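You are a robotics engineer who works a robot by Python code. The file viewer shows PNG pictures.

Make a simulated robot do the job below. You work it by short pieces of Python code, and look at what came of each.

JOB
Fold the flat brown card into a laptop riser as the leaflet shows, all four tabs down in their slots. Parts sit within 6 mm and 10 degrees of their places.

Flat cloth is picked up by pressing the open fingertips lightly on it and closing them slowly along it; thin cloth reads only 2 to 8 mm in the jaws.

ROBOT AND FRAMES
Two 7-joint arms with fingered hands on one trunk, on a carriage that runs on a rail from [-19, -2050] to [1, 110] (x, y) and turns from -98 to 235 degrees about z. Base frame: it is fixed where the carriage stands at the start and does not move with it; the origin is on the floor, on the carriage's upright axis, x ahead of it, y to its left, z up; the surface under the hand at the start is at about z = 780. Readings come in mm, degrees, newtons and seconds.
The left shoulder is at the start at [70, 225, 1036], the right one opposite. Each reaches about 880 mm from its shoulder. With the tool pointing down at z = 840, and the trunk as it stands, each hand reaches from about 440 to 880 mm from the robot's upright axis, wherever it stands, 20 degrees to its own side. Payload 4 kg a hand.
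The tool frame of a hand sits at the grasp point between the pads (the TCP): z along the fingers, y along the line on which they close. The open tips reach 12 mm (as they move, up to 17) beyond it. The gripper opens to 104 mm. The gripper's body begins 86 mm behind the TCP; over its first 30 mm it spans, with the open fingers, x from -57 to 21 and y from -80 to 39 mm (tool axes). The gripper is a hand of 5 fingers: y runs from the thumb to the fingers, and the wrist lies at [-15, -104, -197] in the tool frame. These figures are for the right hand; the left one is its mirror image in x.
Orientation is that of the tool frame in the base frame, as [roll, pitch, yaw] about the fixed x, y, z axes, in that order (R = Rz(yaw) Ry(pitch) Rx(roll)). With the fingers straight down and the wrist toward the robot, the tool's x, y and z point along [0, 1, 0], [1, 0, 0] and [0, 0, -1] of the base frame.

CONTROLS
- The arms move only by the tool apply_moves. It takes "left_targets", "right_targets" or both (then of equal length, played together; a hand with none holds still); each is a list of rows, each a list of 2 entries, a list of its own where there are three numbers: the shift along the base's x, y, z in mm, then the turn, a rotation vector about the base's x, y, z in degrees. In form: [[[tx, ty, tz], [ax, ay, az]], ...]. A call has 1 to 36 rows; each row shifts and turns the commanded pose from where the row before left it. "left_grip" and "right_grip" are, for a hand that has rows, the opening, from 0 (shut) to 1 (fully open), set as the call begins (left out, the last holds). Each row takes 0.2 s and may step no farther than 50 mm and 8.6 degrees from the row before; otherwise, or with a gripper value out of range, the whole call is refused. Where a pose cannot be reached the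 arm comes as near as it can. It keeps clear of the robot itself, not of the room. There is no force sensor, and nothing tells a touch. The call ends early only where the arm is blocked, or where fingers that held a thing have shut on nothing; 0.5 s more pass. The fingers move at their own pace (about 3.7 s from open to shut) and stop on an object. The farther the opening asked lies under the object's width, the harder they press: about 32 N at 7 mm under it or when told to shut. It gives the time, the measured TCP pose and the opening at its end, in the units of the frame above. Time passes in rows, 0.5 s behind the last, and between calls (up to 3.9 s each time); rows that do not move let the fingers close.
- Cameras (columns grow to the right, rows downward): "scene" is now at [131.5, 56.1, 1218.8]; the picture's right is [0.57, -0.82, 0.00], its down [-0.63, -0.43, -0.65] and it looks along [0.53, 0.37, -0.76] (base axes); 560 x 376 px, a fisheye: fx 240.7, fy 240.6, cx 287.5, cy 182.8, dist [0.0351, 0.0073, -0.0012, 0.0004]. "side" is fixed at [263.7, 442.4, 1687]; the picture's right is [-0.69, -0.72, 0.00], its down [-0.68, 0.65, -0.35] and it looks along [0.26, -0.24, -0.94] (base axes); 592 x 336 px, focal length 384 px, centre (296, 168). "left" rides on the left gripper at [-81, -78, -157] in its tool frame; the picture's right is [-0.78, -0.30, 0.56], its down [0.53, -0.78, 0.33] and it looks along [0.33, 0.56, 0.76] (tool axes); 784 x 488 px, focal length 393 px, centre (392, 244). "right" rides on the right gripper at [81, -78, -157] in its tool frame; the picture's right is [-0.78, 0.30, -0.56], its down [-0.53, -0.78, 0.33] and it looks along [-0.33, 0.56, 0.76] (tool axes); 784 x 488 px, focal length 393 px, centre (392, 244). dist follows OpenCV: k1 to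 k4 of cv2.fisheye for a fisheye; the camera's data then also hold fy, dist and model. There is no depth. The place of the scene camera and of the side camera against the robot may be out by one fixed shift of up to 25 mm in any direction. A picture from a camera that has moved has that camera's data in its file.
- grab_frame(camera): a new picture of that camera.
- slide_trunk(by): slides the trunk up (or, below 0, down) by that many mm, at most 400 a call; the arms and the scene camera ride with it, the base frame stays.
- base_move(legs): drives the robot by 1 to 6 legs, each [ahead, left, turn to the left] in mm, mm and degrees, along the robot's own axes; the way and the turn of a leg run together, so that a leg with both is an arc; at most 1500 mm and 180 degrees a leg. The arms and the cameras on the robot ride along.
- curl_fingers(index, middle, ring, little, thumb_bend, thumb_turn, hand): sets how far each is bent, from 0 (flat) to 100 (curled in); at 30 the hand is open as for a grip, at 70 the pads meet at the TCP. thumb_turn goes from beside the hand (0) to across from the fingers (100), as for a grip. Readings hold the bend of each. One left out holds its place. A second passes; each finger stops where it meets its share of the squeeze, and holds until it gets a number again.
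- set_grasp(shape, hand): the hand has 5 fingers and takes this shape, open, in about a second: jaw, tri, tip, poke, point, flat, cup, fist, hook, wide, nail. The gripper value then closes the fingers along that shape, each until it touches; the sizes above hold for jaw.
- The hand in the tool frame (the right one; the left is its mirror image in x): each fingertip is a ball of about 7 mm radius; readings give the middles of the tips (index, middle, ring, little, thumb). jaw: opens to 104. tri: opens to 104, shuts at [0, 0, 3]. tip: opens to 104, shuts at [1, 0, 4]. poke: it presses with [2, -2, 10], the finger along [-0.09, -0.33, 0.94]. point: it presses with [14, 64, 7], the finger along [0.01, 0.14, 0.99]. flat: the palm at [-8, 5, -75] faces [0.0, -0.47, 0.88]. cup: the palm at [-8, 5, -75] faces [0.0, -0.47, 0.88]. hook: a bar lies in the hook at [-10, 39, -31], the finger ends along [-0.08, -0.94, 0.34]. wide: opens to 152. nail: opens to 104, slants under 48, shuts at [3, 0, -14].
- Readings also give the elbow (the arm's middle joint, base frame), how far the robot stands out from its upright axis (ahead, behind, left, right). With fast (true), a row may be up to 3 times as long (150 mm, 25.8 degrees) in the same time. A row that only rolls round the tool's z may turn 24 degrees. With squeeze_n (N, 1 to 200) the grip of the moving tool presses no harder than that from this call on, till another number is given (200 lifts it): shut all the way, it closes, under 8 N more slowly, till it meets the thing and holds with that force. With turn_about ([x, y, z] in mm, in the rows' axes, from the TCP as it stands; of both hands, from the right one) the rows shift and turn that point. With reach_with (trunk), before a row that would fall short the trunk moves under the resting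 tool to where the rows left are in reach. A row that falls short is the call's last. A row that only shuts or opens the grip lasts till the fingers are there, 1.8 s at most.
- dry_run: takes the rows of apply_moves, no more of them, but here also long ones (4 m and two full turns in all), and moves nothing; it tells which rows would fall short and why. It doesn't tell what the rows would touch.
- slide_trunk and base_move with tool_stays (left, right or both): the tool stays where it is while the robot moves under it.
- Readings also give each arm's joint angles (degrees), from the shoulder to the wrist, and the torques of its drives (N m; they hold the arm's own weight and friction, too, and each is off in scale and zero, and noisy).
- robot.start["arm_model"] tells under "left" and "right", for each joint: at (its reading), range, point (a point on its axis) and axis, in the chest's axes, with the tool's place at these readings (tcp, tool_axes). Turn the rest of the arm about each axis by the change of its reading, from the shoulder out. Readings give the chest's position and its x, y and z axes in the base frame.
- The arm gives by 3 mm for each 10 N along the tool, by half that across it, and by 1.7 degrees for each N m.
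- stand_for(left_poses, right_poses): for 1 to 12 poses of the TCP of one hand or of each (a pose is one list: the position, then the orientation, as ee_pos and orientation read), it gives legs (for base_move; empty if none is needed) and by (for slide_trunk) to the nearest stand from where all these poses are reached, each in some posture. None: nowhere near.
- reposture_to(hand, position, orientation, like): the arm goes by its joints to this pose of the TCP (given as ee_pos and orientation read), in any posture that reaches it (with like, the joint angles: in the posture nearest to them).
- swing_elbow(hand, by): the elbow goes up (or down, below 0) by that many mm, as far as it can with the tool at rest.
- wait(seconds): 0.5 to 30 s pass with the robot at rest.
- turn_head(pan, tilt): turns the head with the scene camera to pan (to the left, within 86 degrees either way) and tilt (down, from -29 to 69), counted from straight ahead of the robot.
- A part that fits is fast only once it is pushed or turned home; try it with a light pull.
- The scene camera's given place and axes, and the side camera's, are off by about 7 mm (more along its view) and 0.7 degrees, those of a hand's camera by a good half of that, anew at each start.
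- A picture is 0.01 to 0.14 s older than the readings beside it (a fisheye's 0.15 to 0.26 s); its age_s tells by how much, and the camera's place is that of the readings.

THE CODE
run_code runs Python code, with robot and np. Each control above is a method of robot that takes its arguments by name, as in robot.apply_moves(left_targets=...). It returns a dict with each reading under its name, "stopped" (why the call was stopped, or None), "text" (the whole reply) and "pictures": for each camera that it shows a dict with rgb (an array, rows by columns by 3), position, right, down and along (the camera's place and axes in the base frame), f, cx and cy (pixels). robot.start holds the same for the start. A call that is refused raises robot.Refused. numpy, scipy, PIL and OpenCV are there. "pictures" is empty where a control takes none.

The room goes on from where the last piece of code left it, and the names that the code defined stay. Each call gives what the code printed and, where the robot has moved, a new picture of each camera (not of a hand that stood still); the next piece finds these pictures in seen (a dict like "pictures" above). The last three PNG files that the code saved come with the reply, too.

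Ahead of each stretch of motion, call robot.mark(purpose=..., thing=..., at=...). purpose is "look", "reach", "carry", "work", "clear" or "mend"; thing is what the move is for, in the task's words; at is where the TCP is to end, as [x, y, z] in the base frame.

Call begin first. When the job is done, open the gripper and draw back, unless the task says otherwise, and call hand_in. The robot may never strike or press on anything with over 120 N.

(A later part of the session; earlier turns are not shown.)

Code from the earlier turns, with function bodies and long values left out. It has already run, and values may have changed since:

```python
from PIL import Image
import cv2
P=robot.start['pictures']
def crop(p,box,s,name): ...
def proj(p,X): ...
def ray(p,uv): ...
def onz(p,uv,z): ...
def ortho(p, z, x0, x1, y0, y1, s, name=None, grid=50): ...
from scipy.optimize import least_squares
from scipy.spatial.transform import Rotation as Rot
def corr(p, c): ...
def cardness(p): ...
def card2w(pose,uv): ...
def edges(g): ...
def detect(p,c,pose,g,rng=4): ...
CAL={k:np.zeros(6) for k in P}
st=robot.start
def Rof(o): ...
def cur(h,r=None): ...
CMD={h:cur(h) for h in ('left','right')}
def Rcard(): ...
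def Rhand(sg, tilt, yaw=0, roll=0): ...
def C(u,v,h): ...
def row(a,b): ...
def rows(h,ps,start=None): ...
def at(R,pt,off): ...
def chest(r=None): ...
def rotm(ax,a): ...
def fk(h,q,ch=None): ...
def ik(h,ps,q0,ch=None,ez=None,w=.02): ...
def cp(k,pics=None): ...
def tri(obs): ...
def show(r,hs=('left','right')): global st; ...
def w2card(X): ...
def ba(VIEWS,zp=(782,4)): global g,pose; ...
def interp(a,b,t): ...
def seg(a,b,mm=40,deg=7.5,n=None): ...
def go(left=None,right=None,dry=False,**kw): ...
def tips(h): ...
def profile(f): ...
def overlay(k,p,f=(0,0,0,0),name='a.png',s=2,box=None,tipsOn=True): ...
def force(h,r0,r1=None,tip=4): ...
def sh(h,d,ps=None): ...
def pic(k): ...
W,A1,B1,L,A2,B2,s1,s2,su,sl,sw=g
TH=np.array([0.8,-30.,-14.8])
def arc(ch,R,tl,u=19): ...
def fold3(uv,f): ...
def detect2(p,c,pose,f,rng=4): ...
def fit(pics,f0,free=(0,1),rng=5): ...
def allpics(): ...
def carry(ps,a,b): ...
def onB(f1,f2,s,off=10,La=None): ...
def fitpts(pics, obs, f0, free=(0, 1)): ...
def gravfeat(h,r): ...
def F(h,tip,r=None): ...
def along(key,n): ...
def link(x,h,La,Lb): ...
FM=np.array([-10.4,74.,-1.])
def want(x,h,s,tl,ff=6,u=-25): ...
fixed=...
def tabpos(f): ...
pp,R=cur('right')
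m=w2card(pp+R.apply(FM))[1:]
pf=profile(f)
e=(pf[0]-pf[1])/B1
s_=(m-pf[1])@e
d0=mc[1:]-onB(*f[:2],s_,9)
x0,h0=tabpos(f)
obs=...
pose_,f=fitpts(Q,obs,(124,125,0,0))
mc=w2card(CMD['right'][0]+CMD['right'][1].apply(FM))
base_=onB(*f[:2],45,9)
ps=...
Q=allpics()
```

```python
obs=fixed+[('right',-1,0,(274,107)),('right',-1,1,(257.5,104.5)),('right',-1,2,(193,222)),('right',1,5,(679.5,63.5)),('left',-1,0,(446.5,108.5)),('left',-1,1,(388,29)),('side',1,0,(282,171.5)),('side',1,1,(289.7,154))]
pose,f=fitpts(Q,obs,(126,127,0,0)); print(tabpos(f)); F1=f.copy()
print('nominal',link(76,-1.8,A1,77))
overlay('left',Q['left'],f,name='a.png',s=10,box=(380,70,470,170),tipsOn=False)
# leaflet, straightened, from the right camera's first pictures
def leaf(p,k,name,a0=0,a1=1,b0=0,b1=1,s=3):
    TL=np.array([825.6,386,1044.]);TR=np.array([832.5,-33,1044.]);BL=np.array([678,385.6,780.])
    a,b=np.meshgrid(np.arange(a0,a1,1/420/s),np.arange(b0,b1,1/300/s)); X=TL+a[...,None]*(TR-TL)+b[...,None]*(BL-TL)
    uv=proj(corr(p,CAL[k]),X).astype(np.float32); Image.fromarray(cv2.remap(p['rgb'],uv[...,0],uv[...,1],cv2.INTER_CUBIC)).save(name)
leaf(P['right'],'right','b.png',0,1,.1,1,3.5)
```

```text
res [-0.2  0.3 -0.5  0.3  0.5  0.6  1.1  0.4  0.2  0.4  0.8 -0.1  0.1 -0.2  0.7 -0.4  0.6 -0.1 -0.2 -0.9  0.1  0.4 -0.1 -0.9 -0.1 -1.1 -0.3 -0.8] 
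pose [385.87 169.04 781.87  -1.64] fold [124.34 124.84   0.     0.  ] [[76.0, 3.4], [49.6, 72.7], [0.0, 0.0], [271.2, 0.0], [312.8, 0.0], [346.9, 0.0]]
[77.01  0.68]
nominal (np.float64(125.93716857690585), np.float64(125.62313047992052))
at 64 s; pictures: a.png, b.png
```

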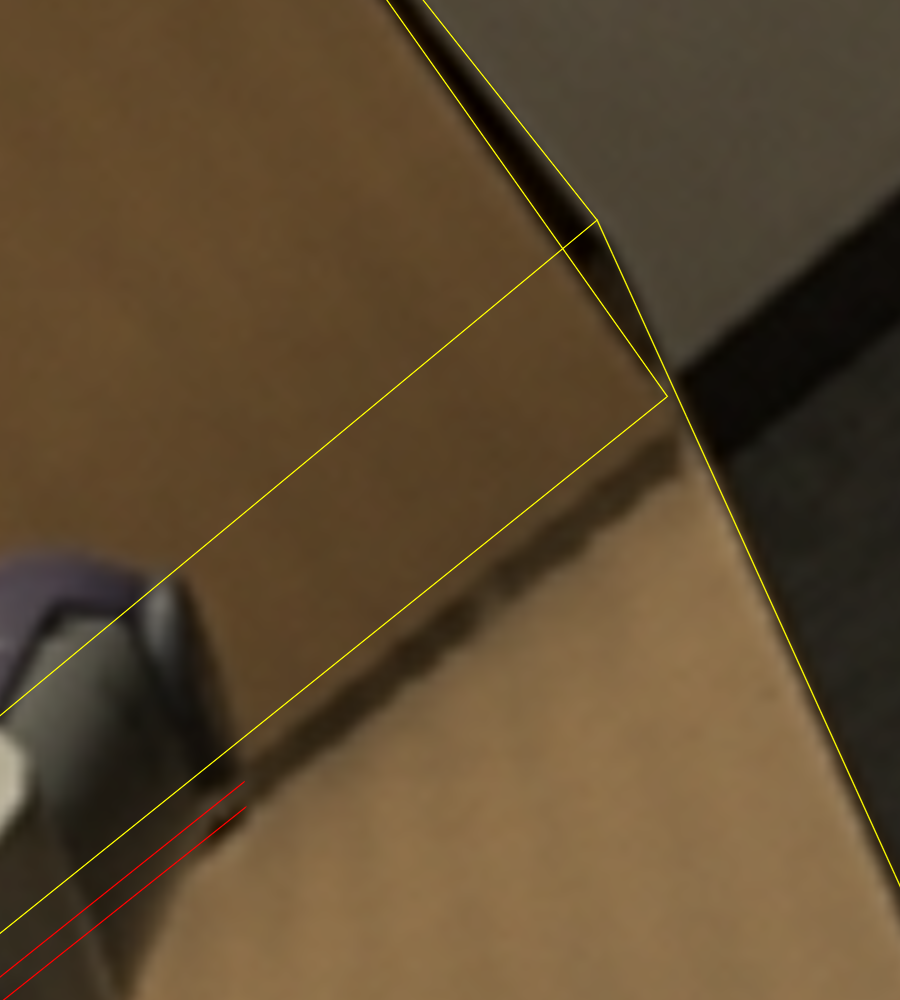

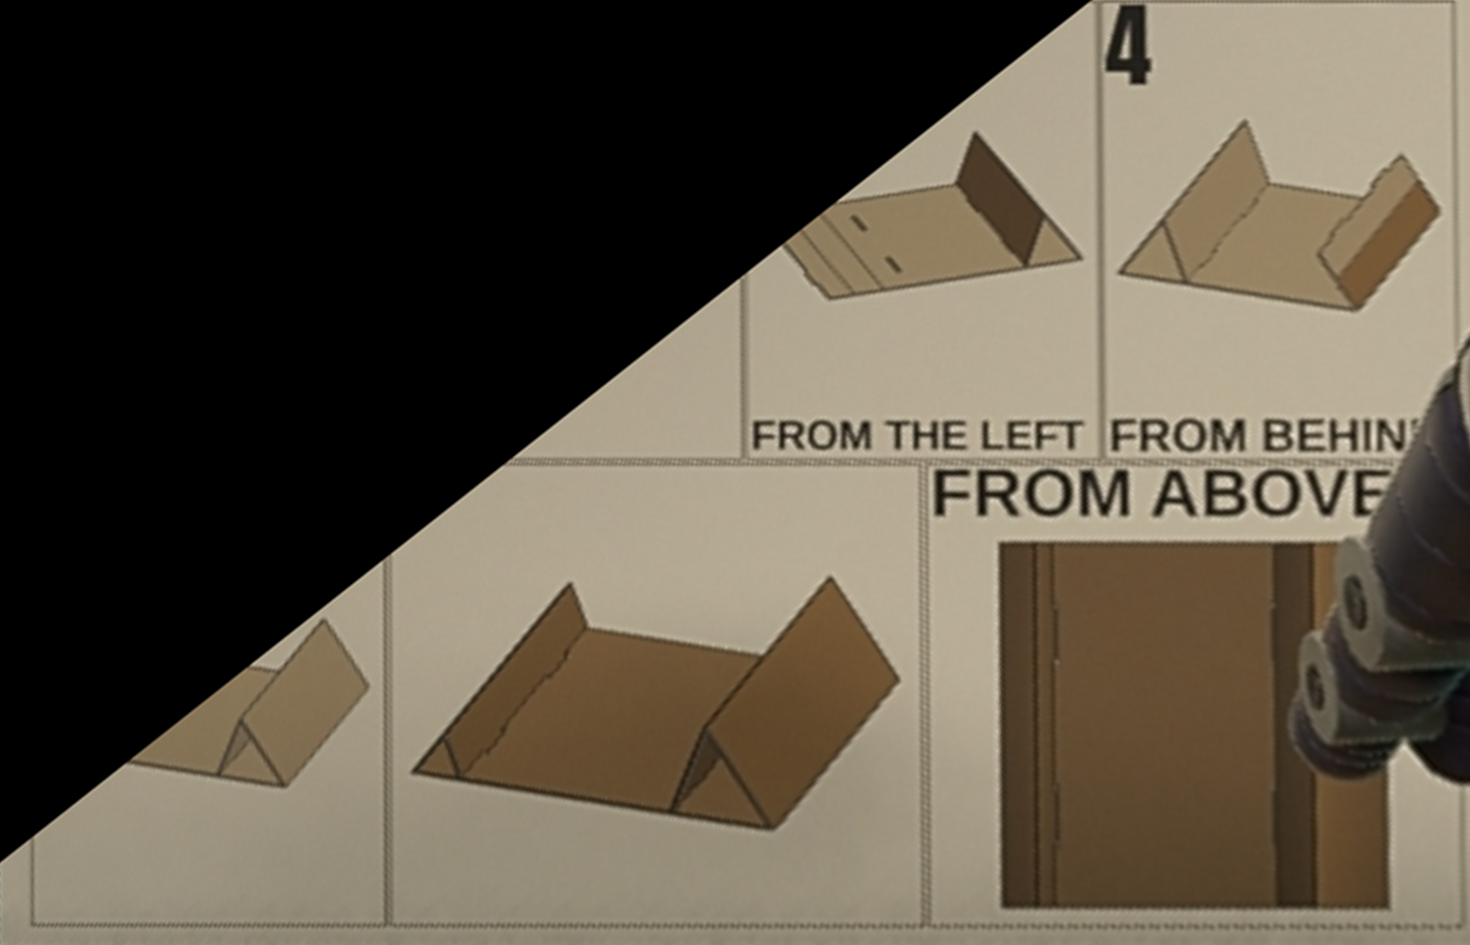

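```python
THL=TH*[-1,1,1]
a=sh('right',[0,6,30]); b=at(Rhand(1,0),C(-10,82,118),FM)
rp=seg(CMD['right'],a,n=2)+seg(a,b,n=4)
la=sh('left',[0,0,25]); lb=at(Rhand(-1,27),C(-114,L+A2+B2+25,45),THL)
lp=seg(CMD['left'],la,n=2)+seg(la,lb,n=4)
robot.mark(purpose='reach',thing="tall tube's ridge (right), low end's corner (left)",at=list(b[0]))
r=go(lp,rp)
r=robot.set_grasp(shape='flat',hand='right'); r=robot.set_grasp(shape='nail',hand='left'); show(r)
Q=allpics(); overlay('scene',Q['scene'],F1,name='a.png',s=4,box=(130,80,430,310))
```

```text
t 66.6 stopped None chest z 1036.6
left [281.6 512.5 826.3] err [-0.78  1.9  -1.  ] rot err [-0.    0.    0.04] gap 48.9 bend [37.0, 32.0, 30.0, 47.0, 33.0, 17.0]
   tips [[1.1, 51.5, 2.4], [11.9, 55.8, 5.7], [27.8, 59.8, 0.1], [48.1, 39.3, -11.6], [-40.9, 55.6, -45.9]]
   tips card [[-112.9, 293.4, 65.7], [-102.1, 288.0, 64.7], [-86.2, 287.0, 71.5], [-65.9, 310.6, 72.6], [-154.9, 311.6, 110.6]]
   q [-37.4, 69.4, 45.2, 80.4, 135.7, -114.0, -98.9] tau [3.44, 13.15, 5.52, 1.4, 1.12, -0.15, 0.05] elbow [17.4, 551.5, 944.4]
right [366.7 176.2 897. ] err [ 0.99 -1.42 -1.87] rot err [-0.1   0.    0.04] gap 124.4 bend [20.0, 21.0, 21.0, 9.0, 17.0, 100.0]
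   tips [[7.6, 71.9, -3.9], [-11.5, 74.3, 0.4], [-28.8, 72.1, -4.0], [-51.2, 71.2, -30.5], [-3.3, -65.7, -0.1]]
   tips card [[-27.0, 78.5, 118.9], [-7.9, 80.9, 114.6], [9.4, 78.7, 119.0], [31.8, 77.9, 145.5], [-16.0, -59.1, 115.3]]
   q [94.8, 6.8, -84.6, 105.4, 88.5, -58.3, 12.7] tau [23.88, -0.48, 7.41, 0.91, -0.09, 0.88, -0.12] elbow [407.6, -243.9, 1067.2]
t 68.4 stopped None chest z 1036.6
left [281.6 512.5 826.2] err [-0.78  1.9  -1.1 ] rot err [-0.   -0.1   0.04] gap 99.7 bend [30.0, 92.0, 93.0, 94.0, 33.0, 92.0]
   tips [[-0.8, 58.2, 2.2], [8.1, -4.6, -44.6], [24.8, -6.6, -51.2], [36.5, -9.3, -58.5], [-8.1, -52.3, 4.0]]
   tips card [[-114.8, 287.5, 68.8], [-106.0, 364.7, 82.0], [-89.3, 369.5, 87.0], [-77.6, 375.2, 92.3], [-122.1, 385.1, 17.0]]
   q [-37.4, 69.4, 45.2, 80.4, 135.7, -114.0, -98.9] tau [4.33, 13.12, 5.8, 1.49, 0.99, -0.05, 0.09] elbow [17.4, 551.5, 944.4]
right [366.7 176.2 897. ] err [ 0.99 -1.42 -1.87] rot err [-0.1  -0.1   0.04] gap 0.5 bend [2.0, 0.0, 0.0, 1.0, 32.0, 1.0]
   tips [[10.7, 92.7, -20.4], [-10.6, 106.1, -19.5], [-32.8, 96.8, -24.2], [-54.9, 74.8, -35.6], [42.2, 56.1, -47.0]]
   tips card [[-30.2, 99.3, 135.3], [-8.9, 112.7, 134.5], [13.3, 103.5, 139.2], [35.4, 81.5, 150.7], [-61.7, 62.8, 162.0]]
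   q [94.8, 6.8, -84.6, 105.4, 88.5, -58.3, 12.7] tau [22.89, -0.87, 6.43, 0.92, 0.0, 1.02, -0.12] elbow [407.6, -243.9, 1067.2]
at 68 s; pictures: scene, right, left, side, a.png
```

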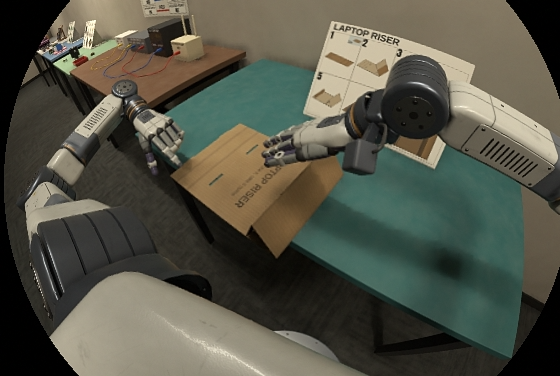

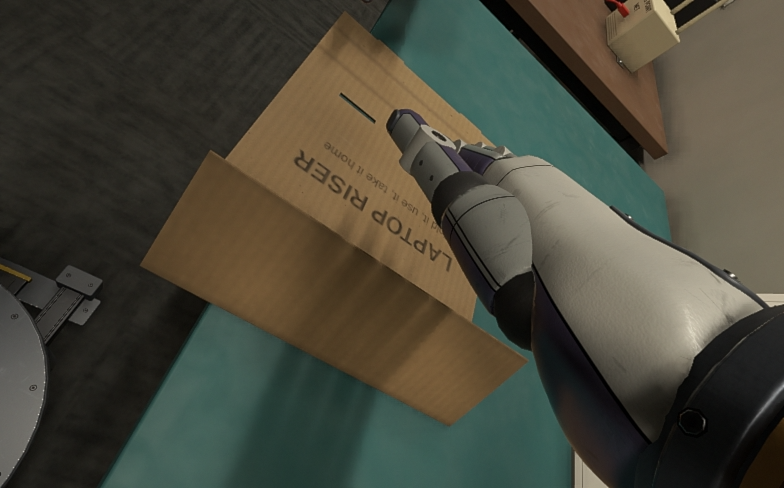

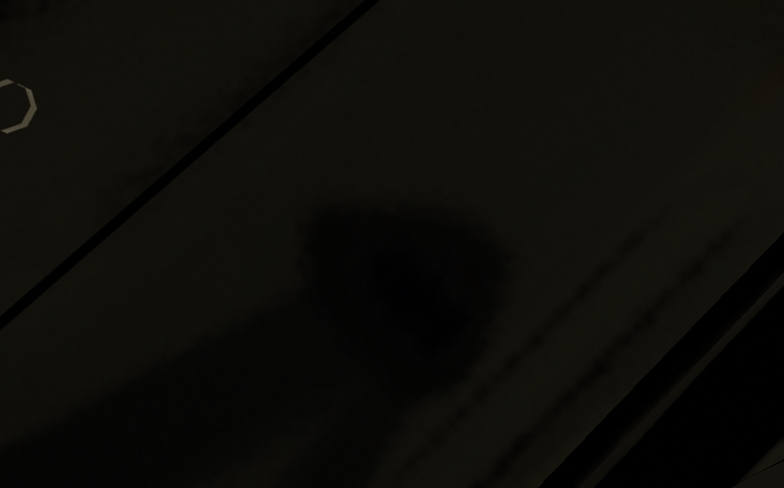

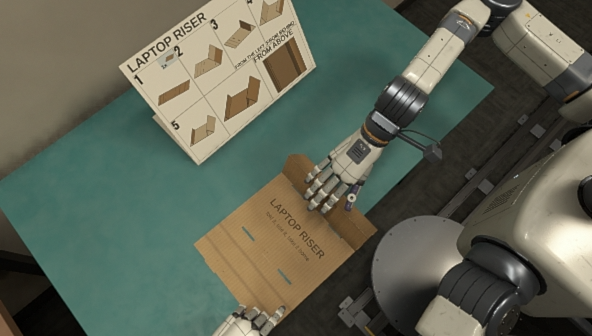

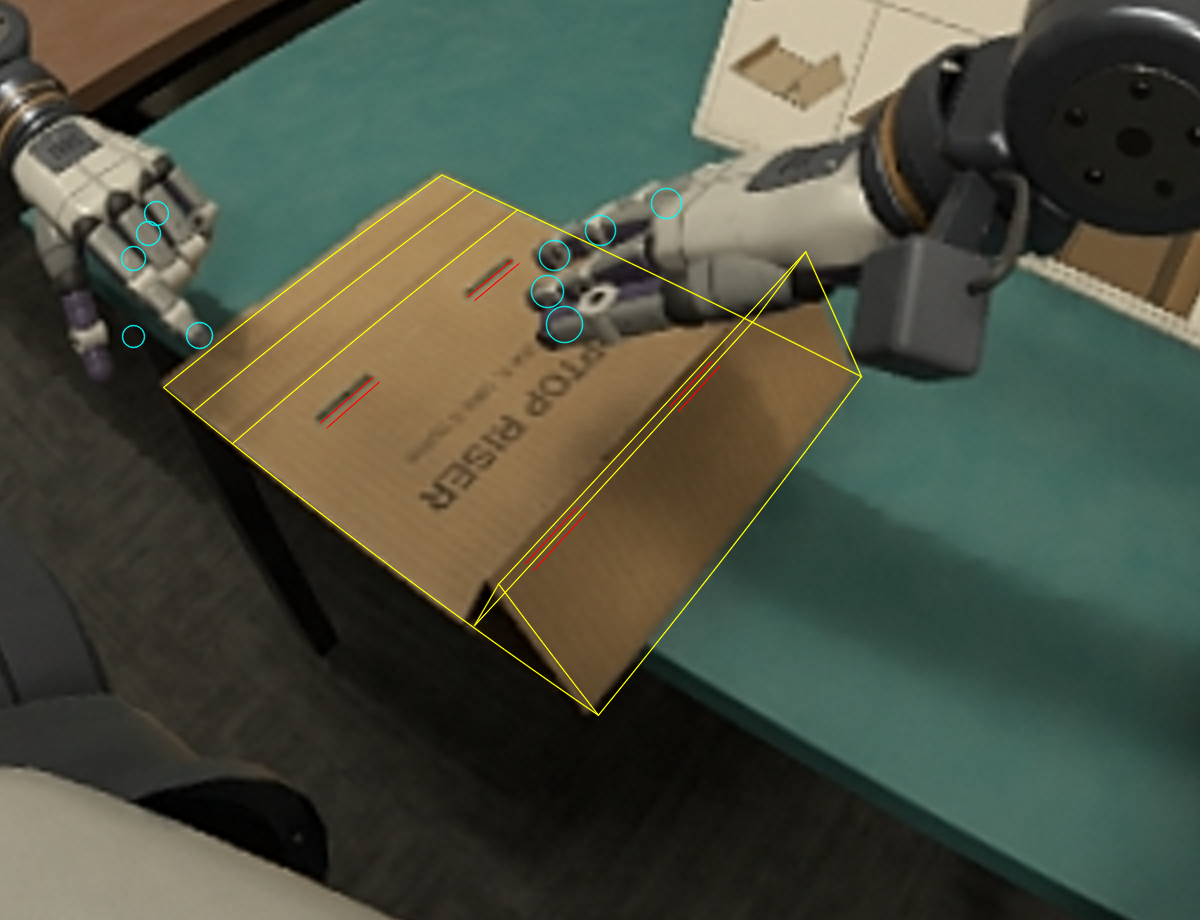

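```python
def onS(f1,f2,s,off=10):
    p=onB(f1,f2,s,off,A2); return np.array([L-p[0],p[1]])
FL=np.array([10.,70,0]); MR=np.array([-10.6,106,-19.5])
LP=[at(Rhand(-1,30),C(-114,360,-17),THL),at(Rhand(-1,32),C(-50,*onS(62,93,27)),THL),at(Rhand(-1,24),C(-50,*onS(30,45,28,9)),FL),at(Rhand(-1,-20),C(-50,*onS(126,126,22,9)),FL)]
RP=[at(Rhand(1,28),C(-10,80,81),MR),at(Rhand(1,0),C(-50,278,33),MR),at(Rhand(1,0),C(-50,185,33),MR)]
def camgap(h,q,ch):
    p,R,pts,_=fk(h,q,ch); c=p+R@[81 if h=='right' else -81,-78,-157]; a,b=pts[3],pts[5]; t=np.clip((c-a)@(b-a)/((b-a)@(b-a)),0,1); return round(np.linalg.norm(a+t*(b-a)-c))
print('now',camgap('left',st['left_joint angles'],chest()))
for dy,hd in [(0,0),(100,0),(100,15)]:
    ch=(chest()[0]+[0,dy,0],Rot.from_euler('z',hd,degrees=True).as_matrix()); print('stand',dy,hd)
    for ez in (950,1080):
        q=np.array(st['left_joint angles'])
        for p_ in LP: q,e,el=ik('left',p_,q,ch,ez); print('  L',ez,q.round(),round(e,1),el.round(),camgap('left',q,ch))
    q=np.array(st['right_joint angles'])
    for p_ in RP: q,e,el=ik('right',p_,q,ch); print('  R',q.round(),round(e,1),el.round(),camgap('right',q,ch))
```

```text
now 23
stand 0 0
  L 950 [ -40.   71.   33.   78.  139. -107. -110.] 0.0 [ 20. 550. 950.] 43
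  L 950 [-26.  73.  28.  93. 144. -97. -91.] 0.0 [ 47. 553. 950.] 32
  L 950 [   1.   77.    2.   60.  133. -115. -110.] 0.3 [ 90. 556. 963.] 41
  L 950 [ -24.   73.   37.  114.   97. -103.  -73.] 0.0 [ 48. 553. 949.] 31
  L 1080 [ -66.   80.   45.   77.  150. -101. -120.] 0.5 [  33.  561. 1005.] 59
  L 1080 [ -66.   83.   55.   93.  155.  -90. -102.] 0.4 [  52.  564. 1016.] 49
  L 1080 [ -39.   99.    5.   60.  164. -104. -130.] 0.1 [ 121.  560. 1067.] 70
  L 1080 [ 46. 102. -52. 114. 112. -79. -80.] 0.0 [  38.  560. 1084.] 64
  R [ 66.  23. -87. 116.  62. -29.   6.] 0.0 [ 363. -340.  907.] 107
  R [ 79. -22. -89.  78.  72. -57.  13.] 0.0 [373. -81. 980.] 107
  R [ 79.  -6. -89.  99.  69. -58.  19.] 0.0 [ 400. -169.  975.] 107
stand 100 0
  L 950 [ -50.   68.   38.  100.  140.  -91. -102.] 0.0 [ -9. 644. 950.] 49
  L 950 [-26.  74.  24. 110. 144. -80. -84.] 0.0 [ 48. 653. 950.] 60
  L 950 [ -26.   74.   27.   86.  136. -100.  -98.] 0.0 [ 47. 653. 950.] 33
  L 950 [ -3.  75.  13. 127.  98. -98. -54.] 0.0 [ 85. 653. 950.] 60
  L 1080 [ -66.   74.   47.   99.  147.  -86. -109.] 0.6 [  2. 655. 991.] 61
  L 1080 [-66.  84.  53. 110. 154. -73. -96.] 0.4 [  57.  664. 1018.] 70
  L 1080 [ -66.   84.   52.   86.  148.  -92. -108.] 0.4 [  55.  664. 1016.] 53
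  L 1080 [-66.  88.  68. 127. 105. -83. -57.] 0.3 [  77.  665. 1031.] 72
  R [ 70.  41. -90. 124.  81. -23. -12.] 0.0 [ 321. -335.  943.] 107
  R [ 85.  -5. -94. 100.  72. -52.  21.] 0.0 [ 405.  -76. 1008.] 107
  R [ 86.  10. -94. 116.  71. -52.  22.] 0.0 [ 407. -168. 1010.] 107
stand 100 15
  L 950 [  28.   73.  -40.   93.  141.  -89. -100.] 0.0 [-11. 663. 947.] 52
  L 950 [ 50.  66. -54. 101. 143. -79. -84.] 0.0 [ 49. 661. 949.] 62
  L 950 [ 49.  67. -50.  78. 136. -99. -97.] 0.0 [ 44. 662. 950.] 34
  L 950 [ 57.  61. -49. 117.  96. -98. -54.] 0.0 [ 86. 655. 950.] 61
  L 1080 [ 108.   73. -139.   93.  164.  -78. -120.] 0.2 [  31.  674. 1056.] 79
  L 1080 [ 100.   68. -117.  101.  164.  -70. -102.] 0.3 [  67.  670. 1053.] 77
  L 1080 [ 109.   66. -136.   78.  164.  -86. -118.] 0.1 [  74.  667. 1072.] 69
  L 1080 [ 109.   65. -111.  117.  110.  -74.  -59.] 0.0 [  79.  665. 1081.] 80
  R [ 65.  62. -88. 136.  62. -19.   5.] 0.0 [ 357. -338.  960.] 107
  R [ 82.  11. -91. 112.  64. -58.  32.] 0.0 [461. -60. 992.] 107
  R [ 82.  27. -91. 127.  63. -58.  32.] 0.0 [ 459. -153.  994.] 107
at 68 s; pictures: none, as the robot has not moved
```

```python
robot.mark(purpose='reach',thing="card's low end: stand in front of it",at=list(CMD['left'][0]))
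r=robot.base_move(legs=[[0,103,10]],tool_stays='both'); show(r); print(r['robot x, y, heading'],r['chest position'],r['chest axes'])
for h in ('left','right'): print(h,fk(h,st[h+'_joint angles'],chest())[0]-cur(h)[0],camgap(h,st[h+'_joint angles'],chest()))
Q=allpics()
fit({'side':Q['side']},F1,free=(2,3)); fit({'scene':Q['scene']},F1,free=(2,3)); fit({'right':Q['right']},F1,free=(2,3)); fit({'left':Q['left']},F1,free=(2,3))
overlay('left',Q['left'],F1,name='a.png',s=2)
```

```text
t 71.2 stopped None chest z 1037.3
left [279.7 508.7 825.7] err [-2.68 -1.9  -1.6 ] rot err [0.2  0.19 0.44] gap 99.6 bend [30.0, 93.0, 95.0, 96.0, 10.0, 97.0]
   tips [[-0.8, 58.2, 2.2], [8.9, -3.7, -47.0], [24.9, -7.1, -54.7], [37.7, -8.0, -61.4], [-0.1, -59.9, 1.1]]
   tips card [[-116.1, 283.5, 68.1], [-107.0, 361.1, 84.1], [-91.0, 367.7, 89.4], [-78.2, 371.6, 94.9], [-116.4, 389.5, 15.8]]
   q [-33.8, 89.9, 19.9, 99.7, 151.7, -85.3, -102.8] tau [7.59, 10.87, 5.76, 0.03, 1.04, -0.28, 0.07] elbow [-12.1, 671.1, 1031.4]
right [366.1 174.6 897.1] err [ 0.39 -3.02 -1.77] rot err [ 0.   -0.    0.04] gap 0.5 bend [1.0, 0.0, 0.0, 1.0, 70.0, 0.0]
   tips [[10.6, 92.8, -20.9], [-10.6, 106.1, -19.5], [-32.8, 96.8, -24.2], [-54.9, 74.8, -35.6], [40.2, 56.6, -46.8]]
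   tips card [[-30.6, 97.8, 136.1], [-9.4, 111.1, 134.7], [12.8, 101.8, 139.4], [34.9, 79.8, 150.8], [-60.2, 61.6, 162.0]]
   q [94.3, 37.0, -82.9, 127.5, 89.6, -59.6, 15.0] tau [21.14, -2.04, 5.52, 0.55, -0.02, 1.0, -0.05] elbow [420.6, -247.4, 1059.3]
[2.5, 98.6, 10.6] [0.9, 98.4, 1037.3] [[0.9843, 0.1767, -0.0003], [-0.1767, 0.9843, 0.0002], [0.0003, -0.0002, 1.0]]
left [0.63 0.97 0.78] 57
right [-0.17 -0.49  0.44] 107
{'side': 74} rms 1.33 pose [384.65 173.08 781.87  -2.01] fold [124.34 124.84   0.31   1.76] profile [[76.0, 3.4], [49.6, 72.7], [0.0, 0.0], [271.2, 0.0], [312.8, 0.2], [346.9, 1.5]]
{'scene': 49} rms 0.37 pose [383.48 170.73 781.87  -2.29] fold [124.34 124.84  -0.93   1.52] profile [[76.0, 3.4], [49.6, 72.7], [0.0, 0.0], [271.2, 0.0], [312.8, -0.7], [346.9, -0.3]]
{'right': 40} rms 0.66 pose [381.93 169.4  781.87  -2.48] fold [124.34 124.84   1.67  -2.04] profile [[76.0, 3.4], [49.6, 72.7], [0.0, 0.0], [271.2, 0.0], [312.7, 1.2], [346.9, 1.0]]
{'left': 10} rms 0.3 pose [392.28 182.45 781.87   3.5 ] fold [124.34 124.84   0.     0.  ] profile [[76.0, 3.4], [49.6, 72.7], [0.0, 0.0], [271.2, 0.0], [312.8, 0.0], [346.9, 0.0]]
at 71 s; pictures: scene, side, a.png
```

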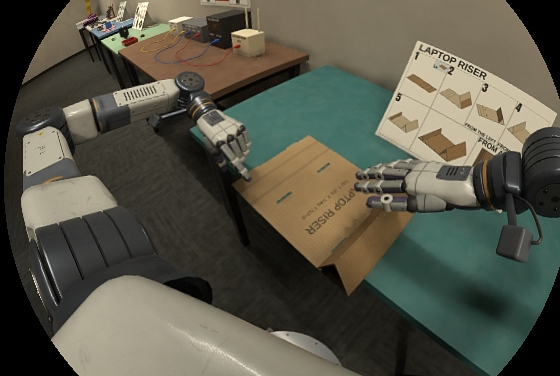

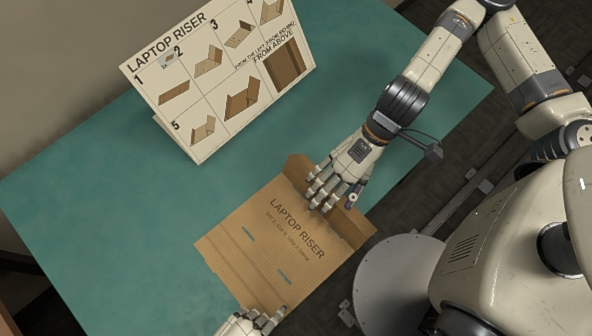

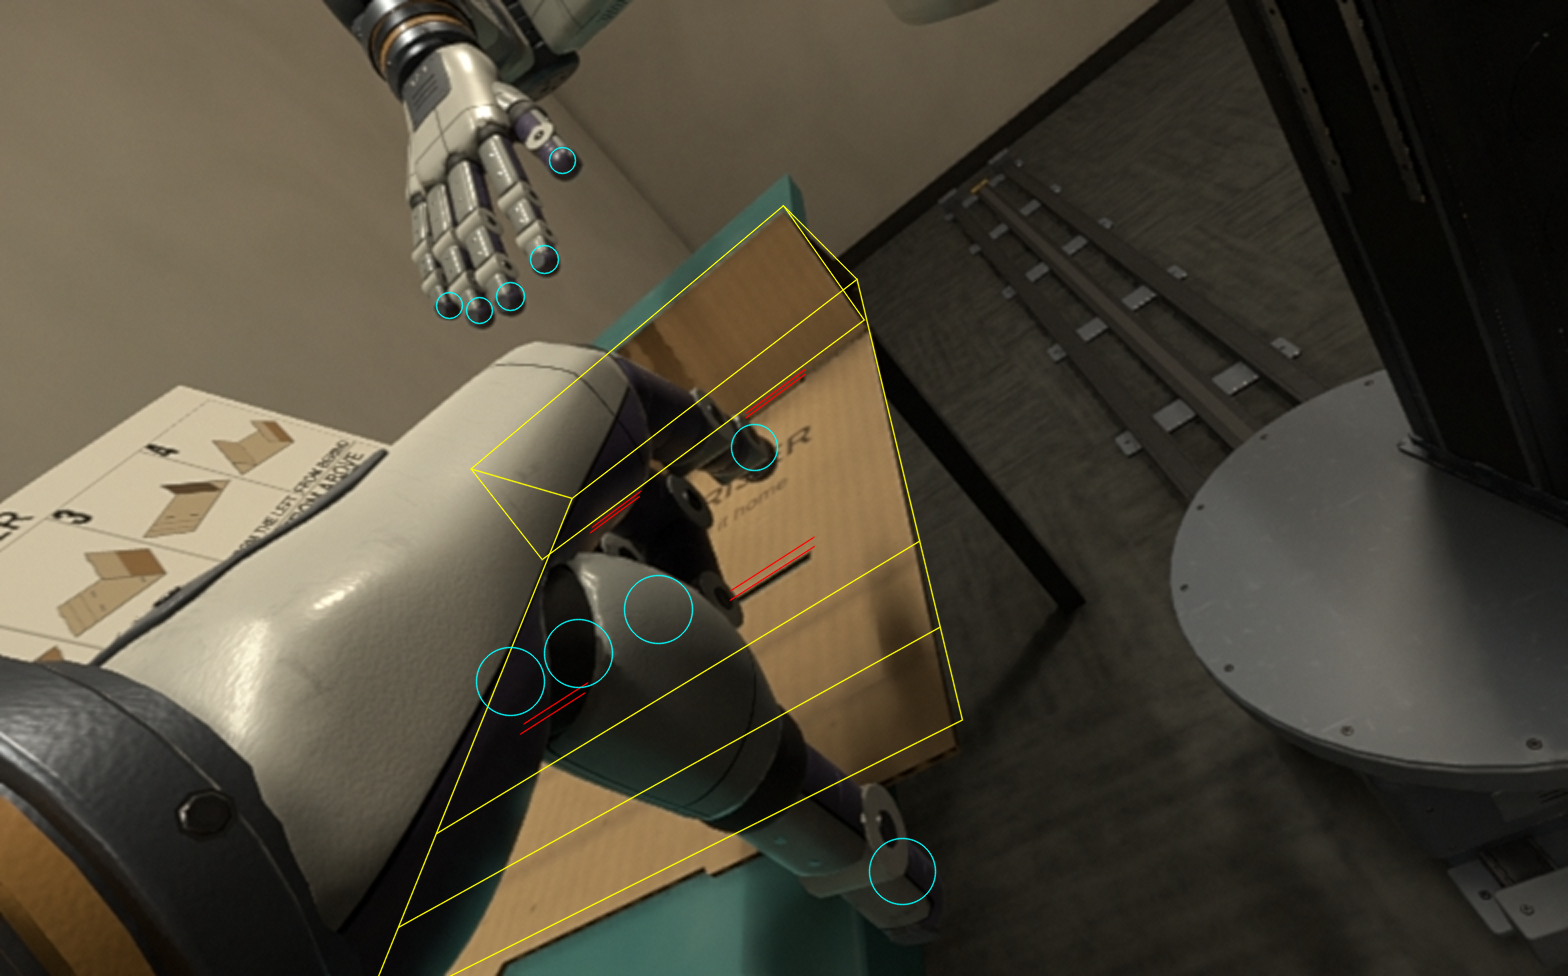

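```python
pose=np.array([383.5,170.7,781.87,-2.25])
def handoff(k,p,pts):
    # shift of the hand (card axes) that makes its camera agree with the card model
    q=corr(p,CAL[k])
    def res(x):
        q2=corr(q,np.r_[0,0,0,x[3:]]); q2['position']=q['position']+Rcard().apply(x[:3])
        return np.r_[np.concatenate([proj(q2,C(*X))-uv for X,uv in pts]),x[:3]/5,x[3:]/.5]
    S=least_squares(res,np.zeros(6)); print(k,'offset',S.x,'res',S.fun[:-6].round(1)); return S.x
pf=profile(F1)
handoff('left',Q['left'],[((-W/2,L+A2+B2,0),(478,372.5)),((-su-22,L-s2,0),(405.5,277.5)),((-W/2,50,74),(394,106)),((-W/2,77,2),(433,163)),((-84.5,L+A2+B2,0),(353.5,434.5))])
for h in ('left','right'): CMD[h]=cur(h)
a=at(Rhand(1,27),C(-5,78,96),MR); b=at(Rhand(1,28),C(-5,78,76),MR)
lb=at(Rhand(-1,29,15),C(-116,L+A2+B2+24,25),THL)
robot.mark(purpose='work',thing="tall tube: press its tabs home",at=list(b[0]))
r=go(seg(CMD['left'],lb,n=6),seg(CMD['right'],a,n=5)+seg(a,b,n=4),left_grip=44/104); print(F('left',4),F('right',1))
Qb=Q; Q=allpics(); crop(Qb['left'],(330,90,450,230),7,'a.png'); overlay('left',Q['left'],F1,name='b.png',s=2)
Image.fromarray(np.hstack([cv2.resize(q_['scene']['rgb'][240:305,305:380],None,fx=9,fy=9,interpolation=cv2.INTER_CUBIC) for q_ in (Qb,Q)])).save('c.png')
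```

```text
left offset [ 22.66 -31.97 -64.17   7.75  -2.81  -2.04] res [ -6.3   5.5 -12.8  -2.2  -1.4  -6.1   5.1   2.9  13.5  -2.9]
t 73.4 stopped None chest z 1037.3
left [288.6 515.6 810.1] err [-1.71  2.13  1.63] rot err [ 0.28 -0.35  0.35] gap 43.4 bend [62.0, 93.0, 95.0, 96.0, 40.0, 100.0]
   tips [[-1.0, 28.8, -14.8], [8.9, -3.7, -47.0], [24.9, -7.1, -54.7], [36.1, -7.3, -61.8], [-1.2, -30.2, -15.2]]
   tips card [[-104.7, 323.1, 55.1], [-106.9, 368.2, 67.7], [-93.3, 378.8, 72.9], [-83.5, 385.2, 79.1], [-118.5, 373.2, 27.0]]
   q [-34.3, 76.7, 26.5, 101.9, 143.9, -79.6, -92.2] tau [6.53, 11.87, 5.5, 1.3, 1.15, -0.03, 0.06] elbow [-51.1, 657.1, 969.5]
right [366.8 164.7 792.5] err [-0.86 -0.18  1.61] rot err [ 0.5  -0.02 -0.15] gap 0.5 bend [0.0, 0.0, 0.0, 1.0, 70.0, 0.0]
   tips [[11.9, 96.9, -24.1], [-11.3, 105.6, -19.7], [-32.8, 96.8, -24.2], [-54.9, 74.8, -35.6], [40.2, 56.6, -46.8]]
   tips card [[-28.2, 67.0, 78.0], [-4.9, 76.7, 78.3], [16.5, 66.8, 78.1], [38.6, 42.0, 77.6], [-56.6, 20.9, 78.8]]
   q [64.6, 55.2, -88.0, 132.3, 65.6, -20.4, 1.1] tau [14.8, 2.55, 3.8, 2.86, 0.04, 0.17, -0.21] elbow [346.2, -337.6, 946.7]
[-0.24  0.27  0.46] [ 0.18 -4.07  4.44]
at 73 s; pictures: scene, right, left, side, a.png, b.png, c.png
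```

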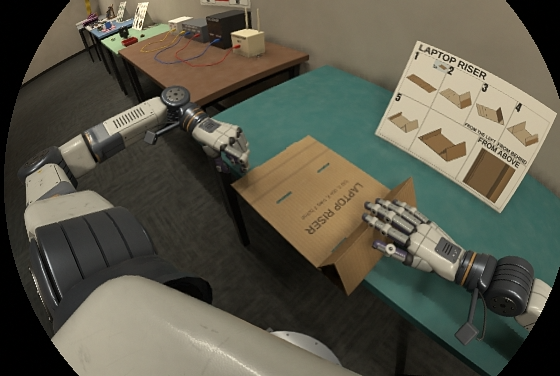

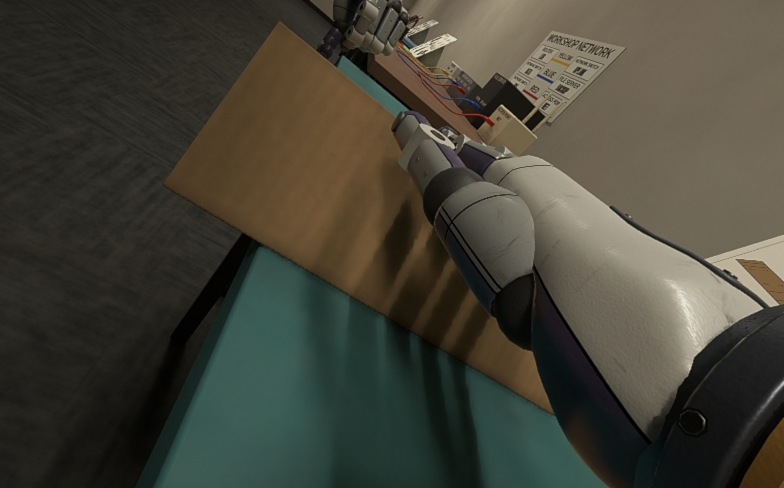

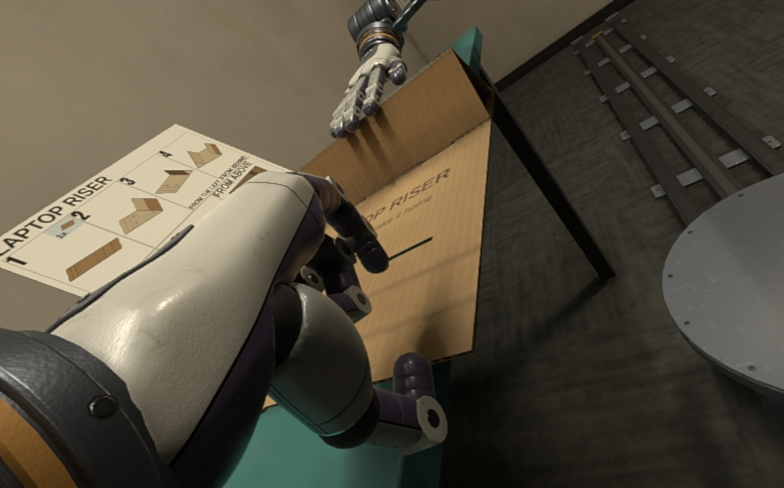

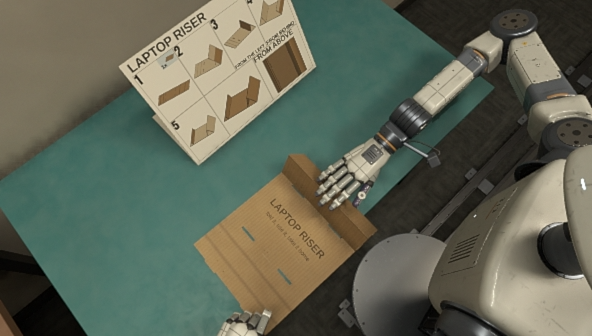

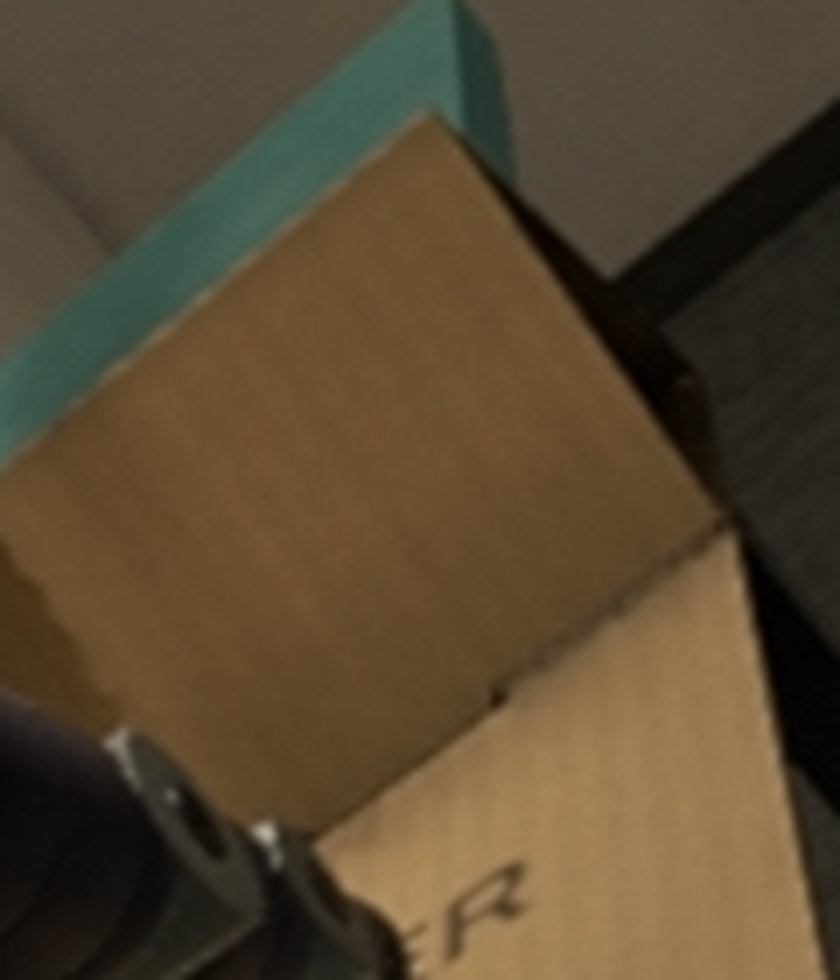

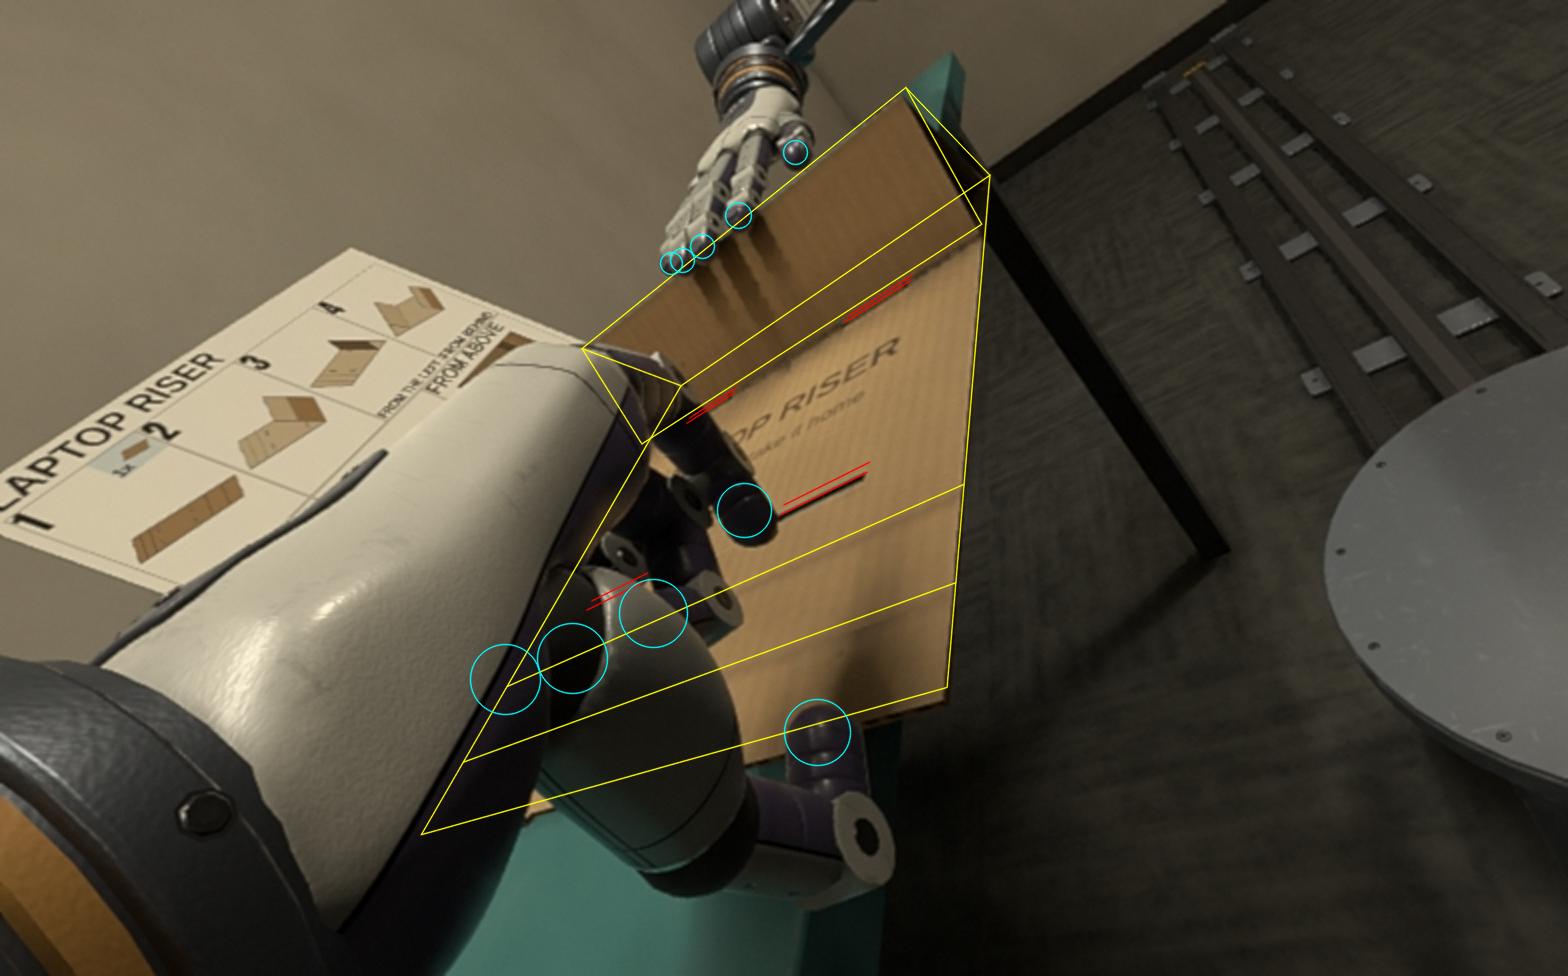

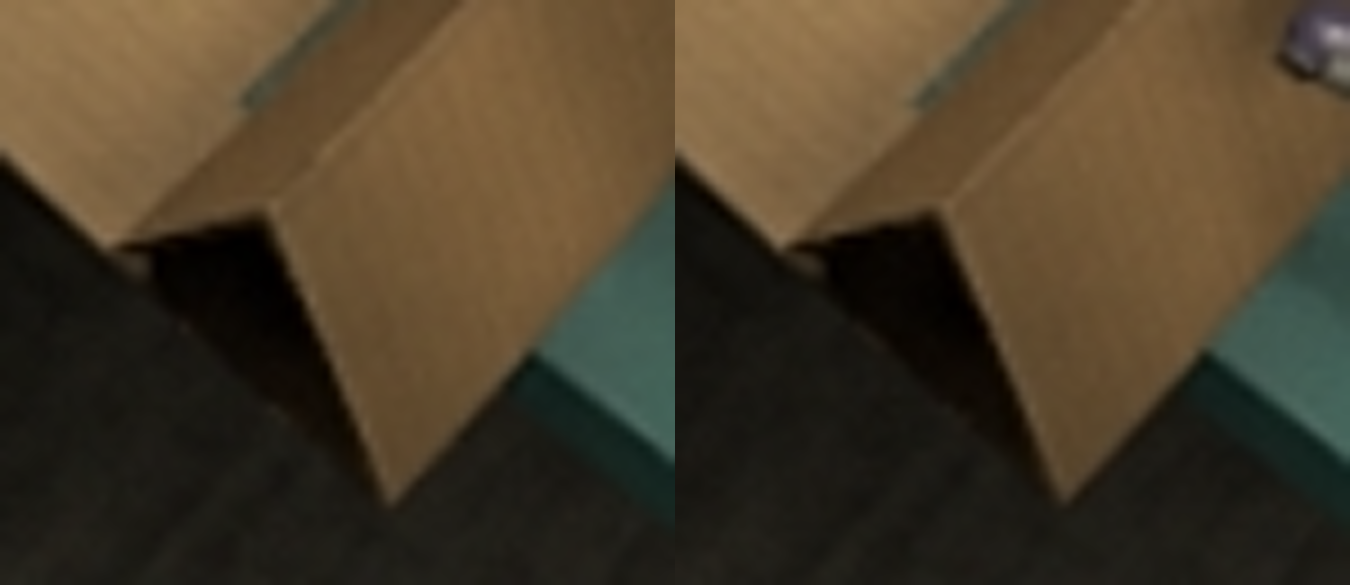

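```python
a0=sh('right',[0,0,-3]); a=sh('right',[0,0,20]); b=at(Rhand(1,6),C(-50,205,110),MR); c=at(Rhand(1,0),C(-62,L+15,50),MR)
robot.mark(purpose='reach',thing="card's base at the low end",at=list(c[0]))
r=go(None,[a0,a0]+seg(a0,a,n=2)+seg(a,b,n=5))
r=robot.curl_fingers(index=50,ring=52,hand='right')
r=go(None,seg(b,c,n=7)); print(F('right',1)); rfree=r
Q=allpics(); overlay('left',Q['left'],F1,name='a.png',s=2); overlay('right',Q['right'],F1,name='b.png',s=2)
```

```text
t 75.8 stopped None chest z 1037.0
right [329.3 272.5 862.5] err [ 2.36 -2.12  1.1 ] rot err [-0.2  -0.09 -0.05] gap 0.5 bend [1.0, 0.0, 0.0, 1.0, 70.0, 0.0]
   tips [[11.1, 94.2, -20.6], [-11.3, 105.6, -19.7], [-32.8, 96.8, -24.2], [-54.9, 74.8, -35.6], [40.2, 56.6, -46.8]]
   tips card [[-69.2, 191.2, 110.6], [-46.8, 202.7, 110.9], [-25.3, 193.4, 114.5], [-3.3, 170.4, 123.7], [-98.4, 151.2, 132.8]]
   q [83.4, 20.3, -81.8, 124.1, 68.2, -60.2, 29.7] tau [21.17, -2.22, 6.58, 1.71, -0.19, 0.91, -0.09] elbow [447.8, -149.5, 1002.9]
t 79.0 stopped None chest z 1036.3
right [318.6 354.8 812.1] err [ 0.57  1.2  -0.27] rot err [-0.2  -0.09  0.05] gap 50.5 bend [49.0, 0.0, 52.0, 1.0, 34.0, 18.0]
   tips [[5.7, 34.0, 3.4], [-11.3, 105.6, -19.7], [-27.3, 30.8, 0.5], [-54.9, 74.8, -35.6], [40.3, 57.2, -47.3]]
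   tips card [[-77.8, 215.4, 26.7], [-60.9, 287.1, 49.6], [-44.8, 212.2, 29.7], [-17.3, 256.4, 65.7], [-112.5, 238.7, 77.3]]
   q [82.0, 3.4, -87.9, 107.6, 65.3, -61.3, 30.1] tau [21.93, -3.01, 6.67, 2.22, -0.22, 0.92, -0.06] elbow [441.0, -49.3, 990.4]
[ 0.75 -2.16  1.16]
at 79 s; pictures: scene, right, side, a.png, b.png
```

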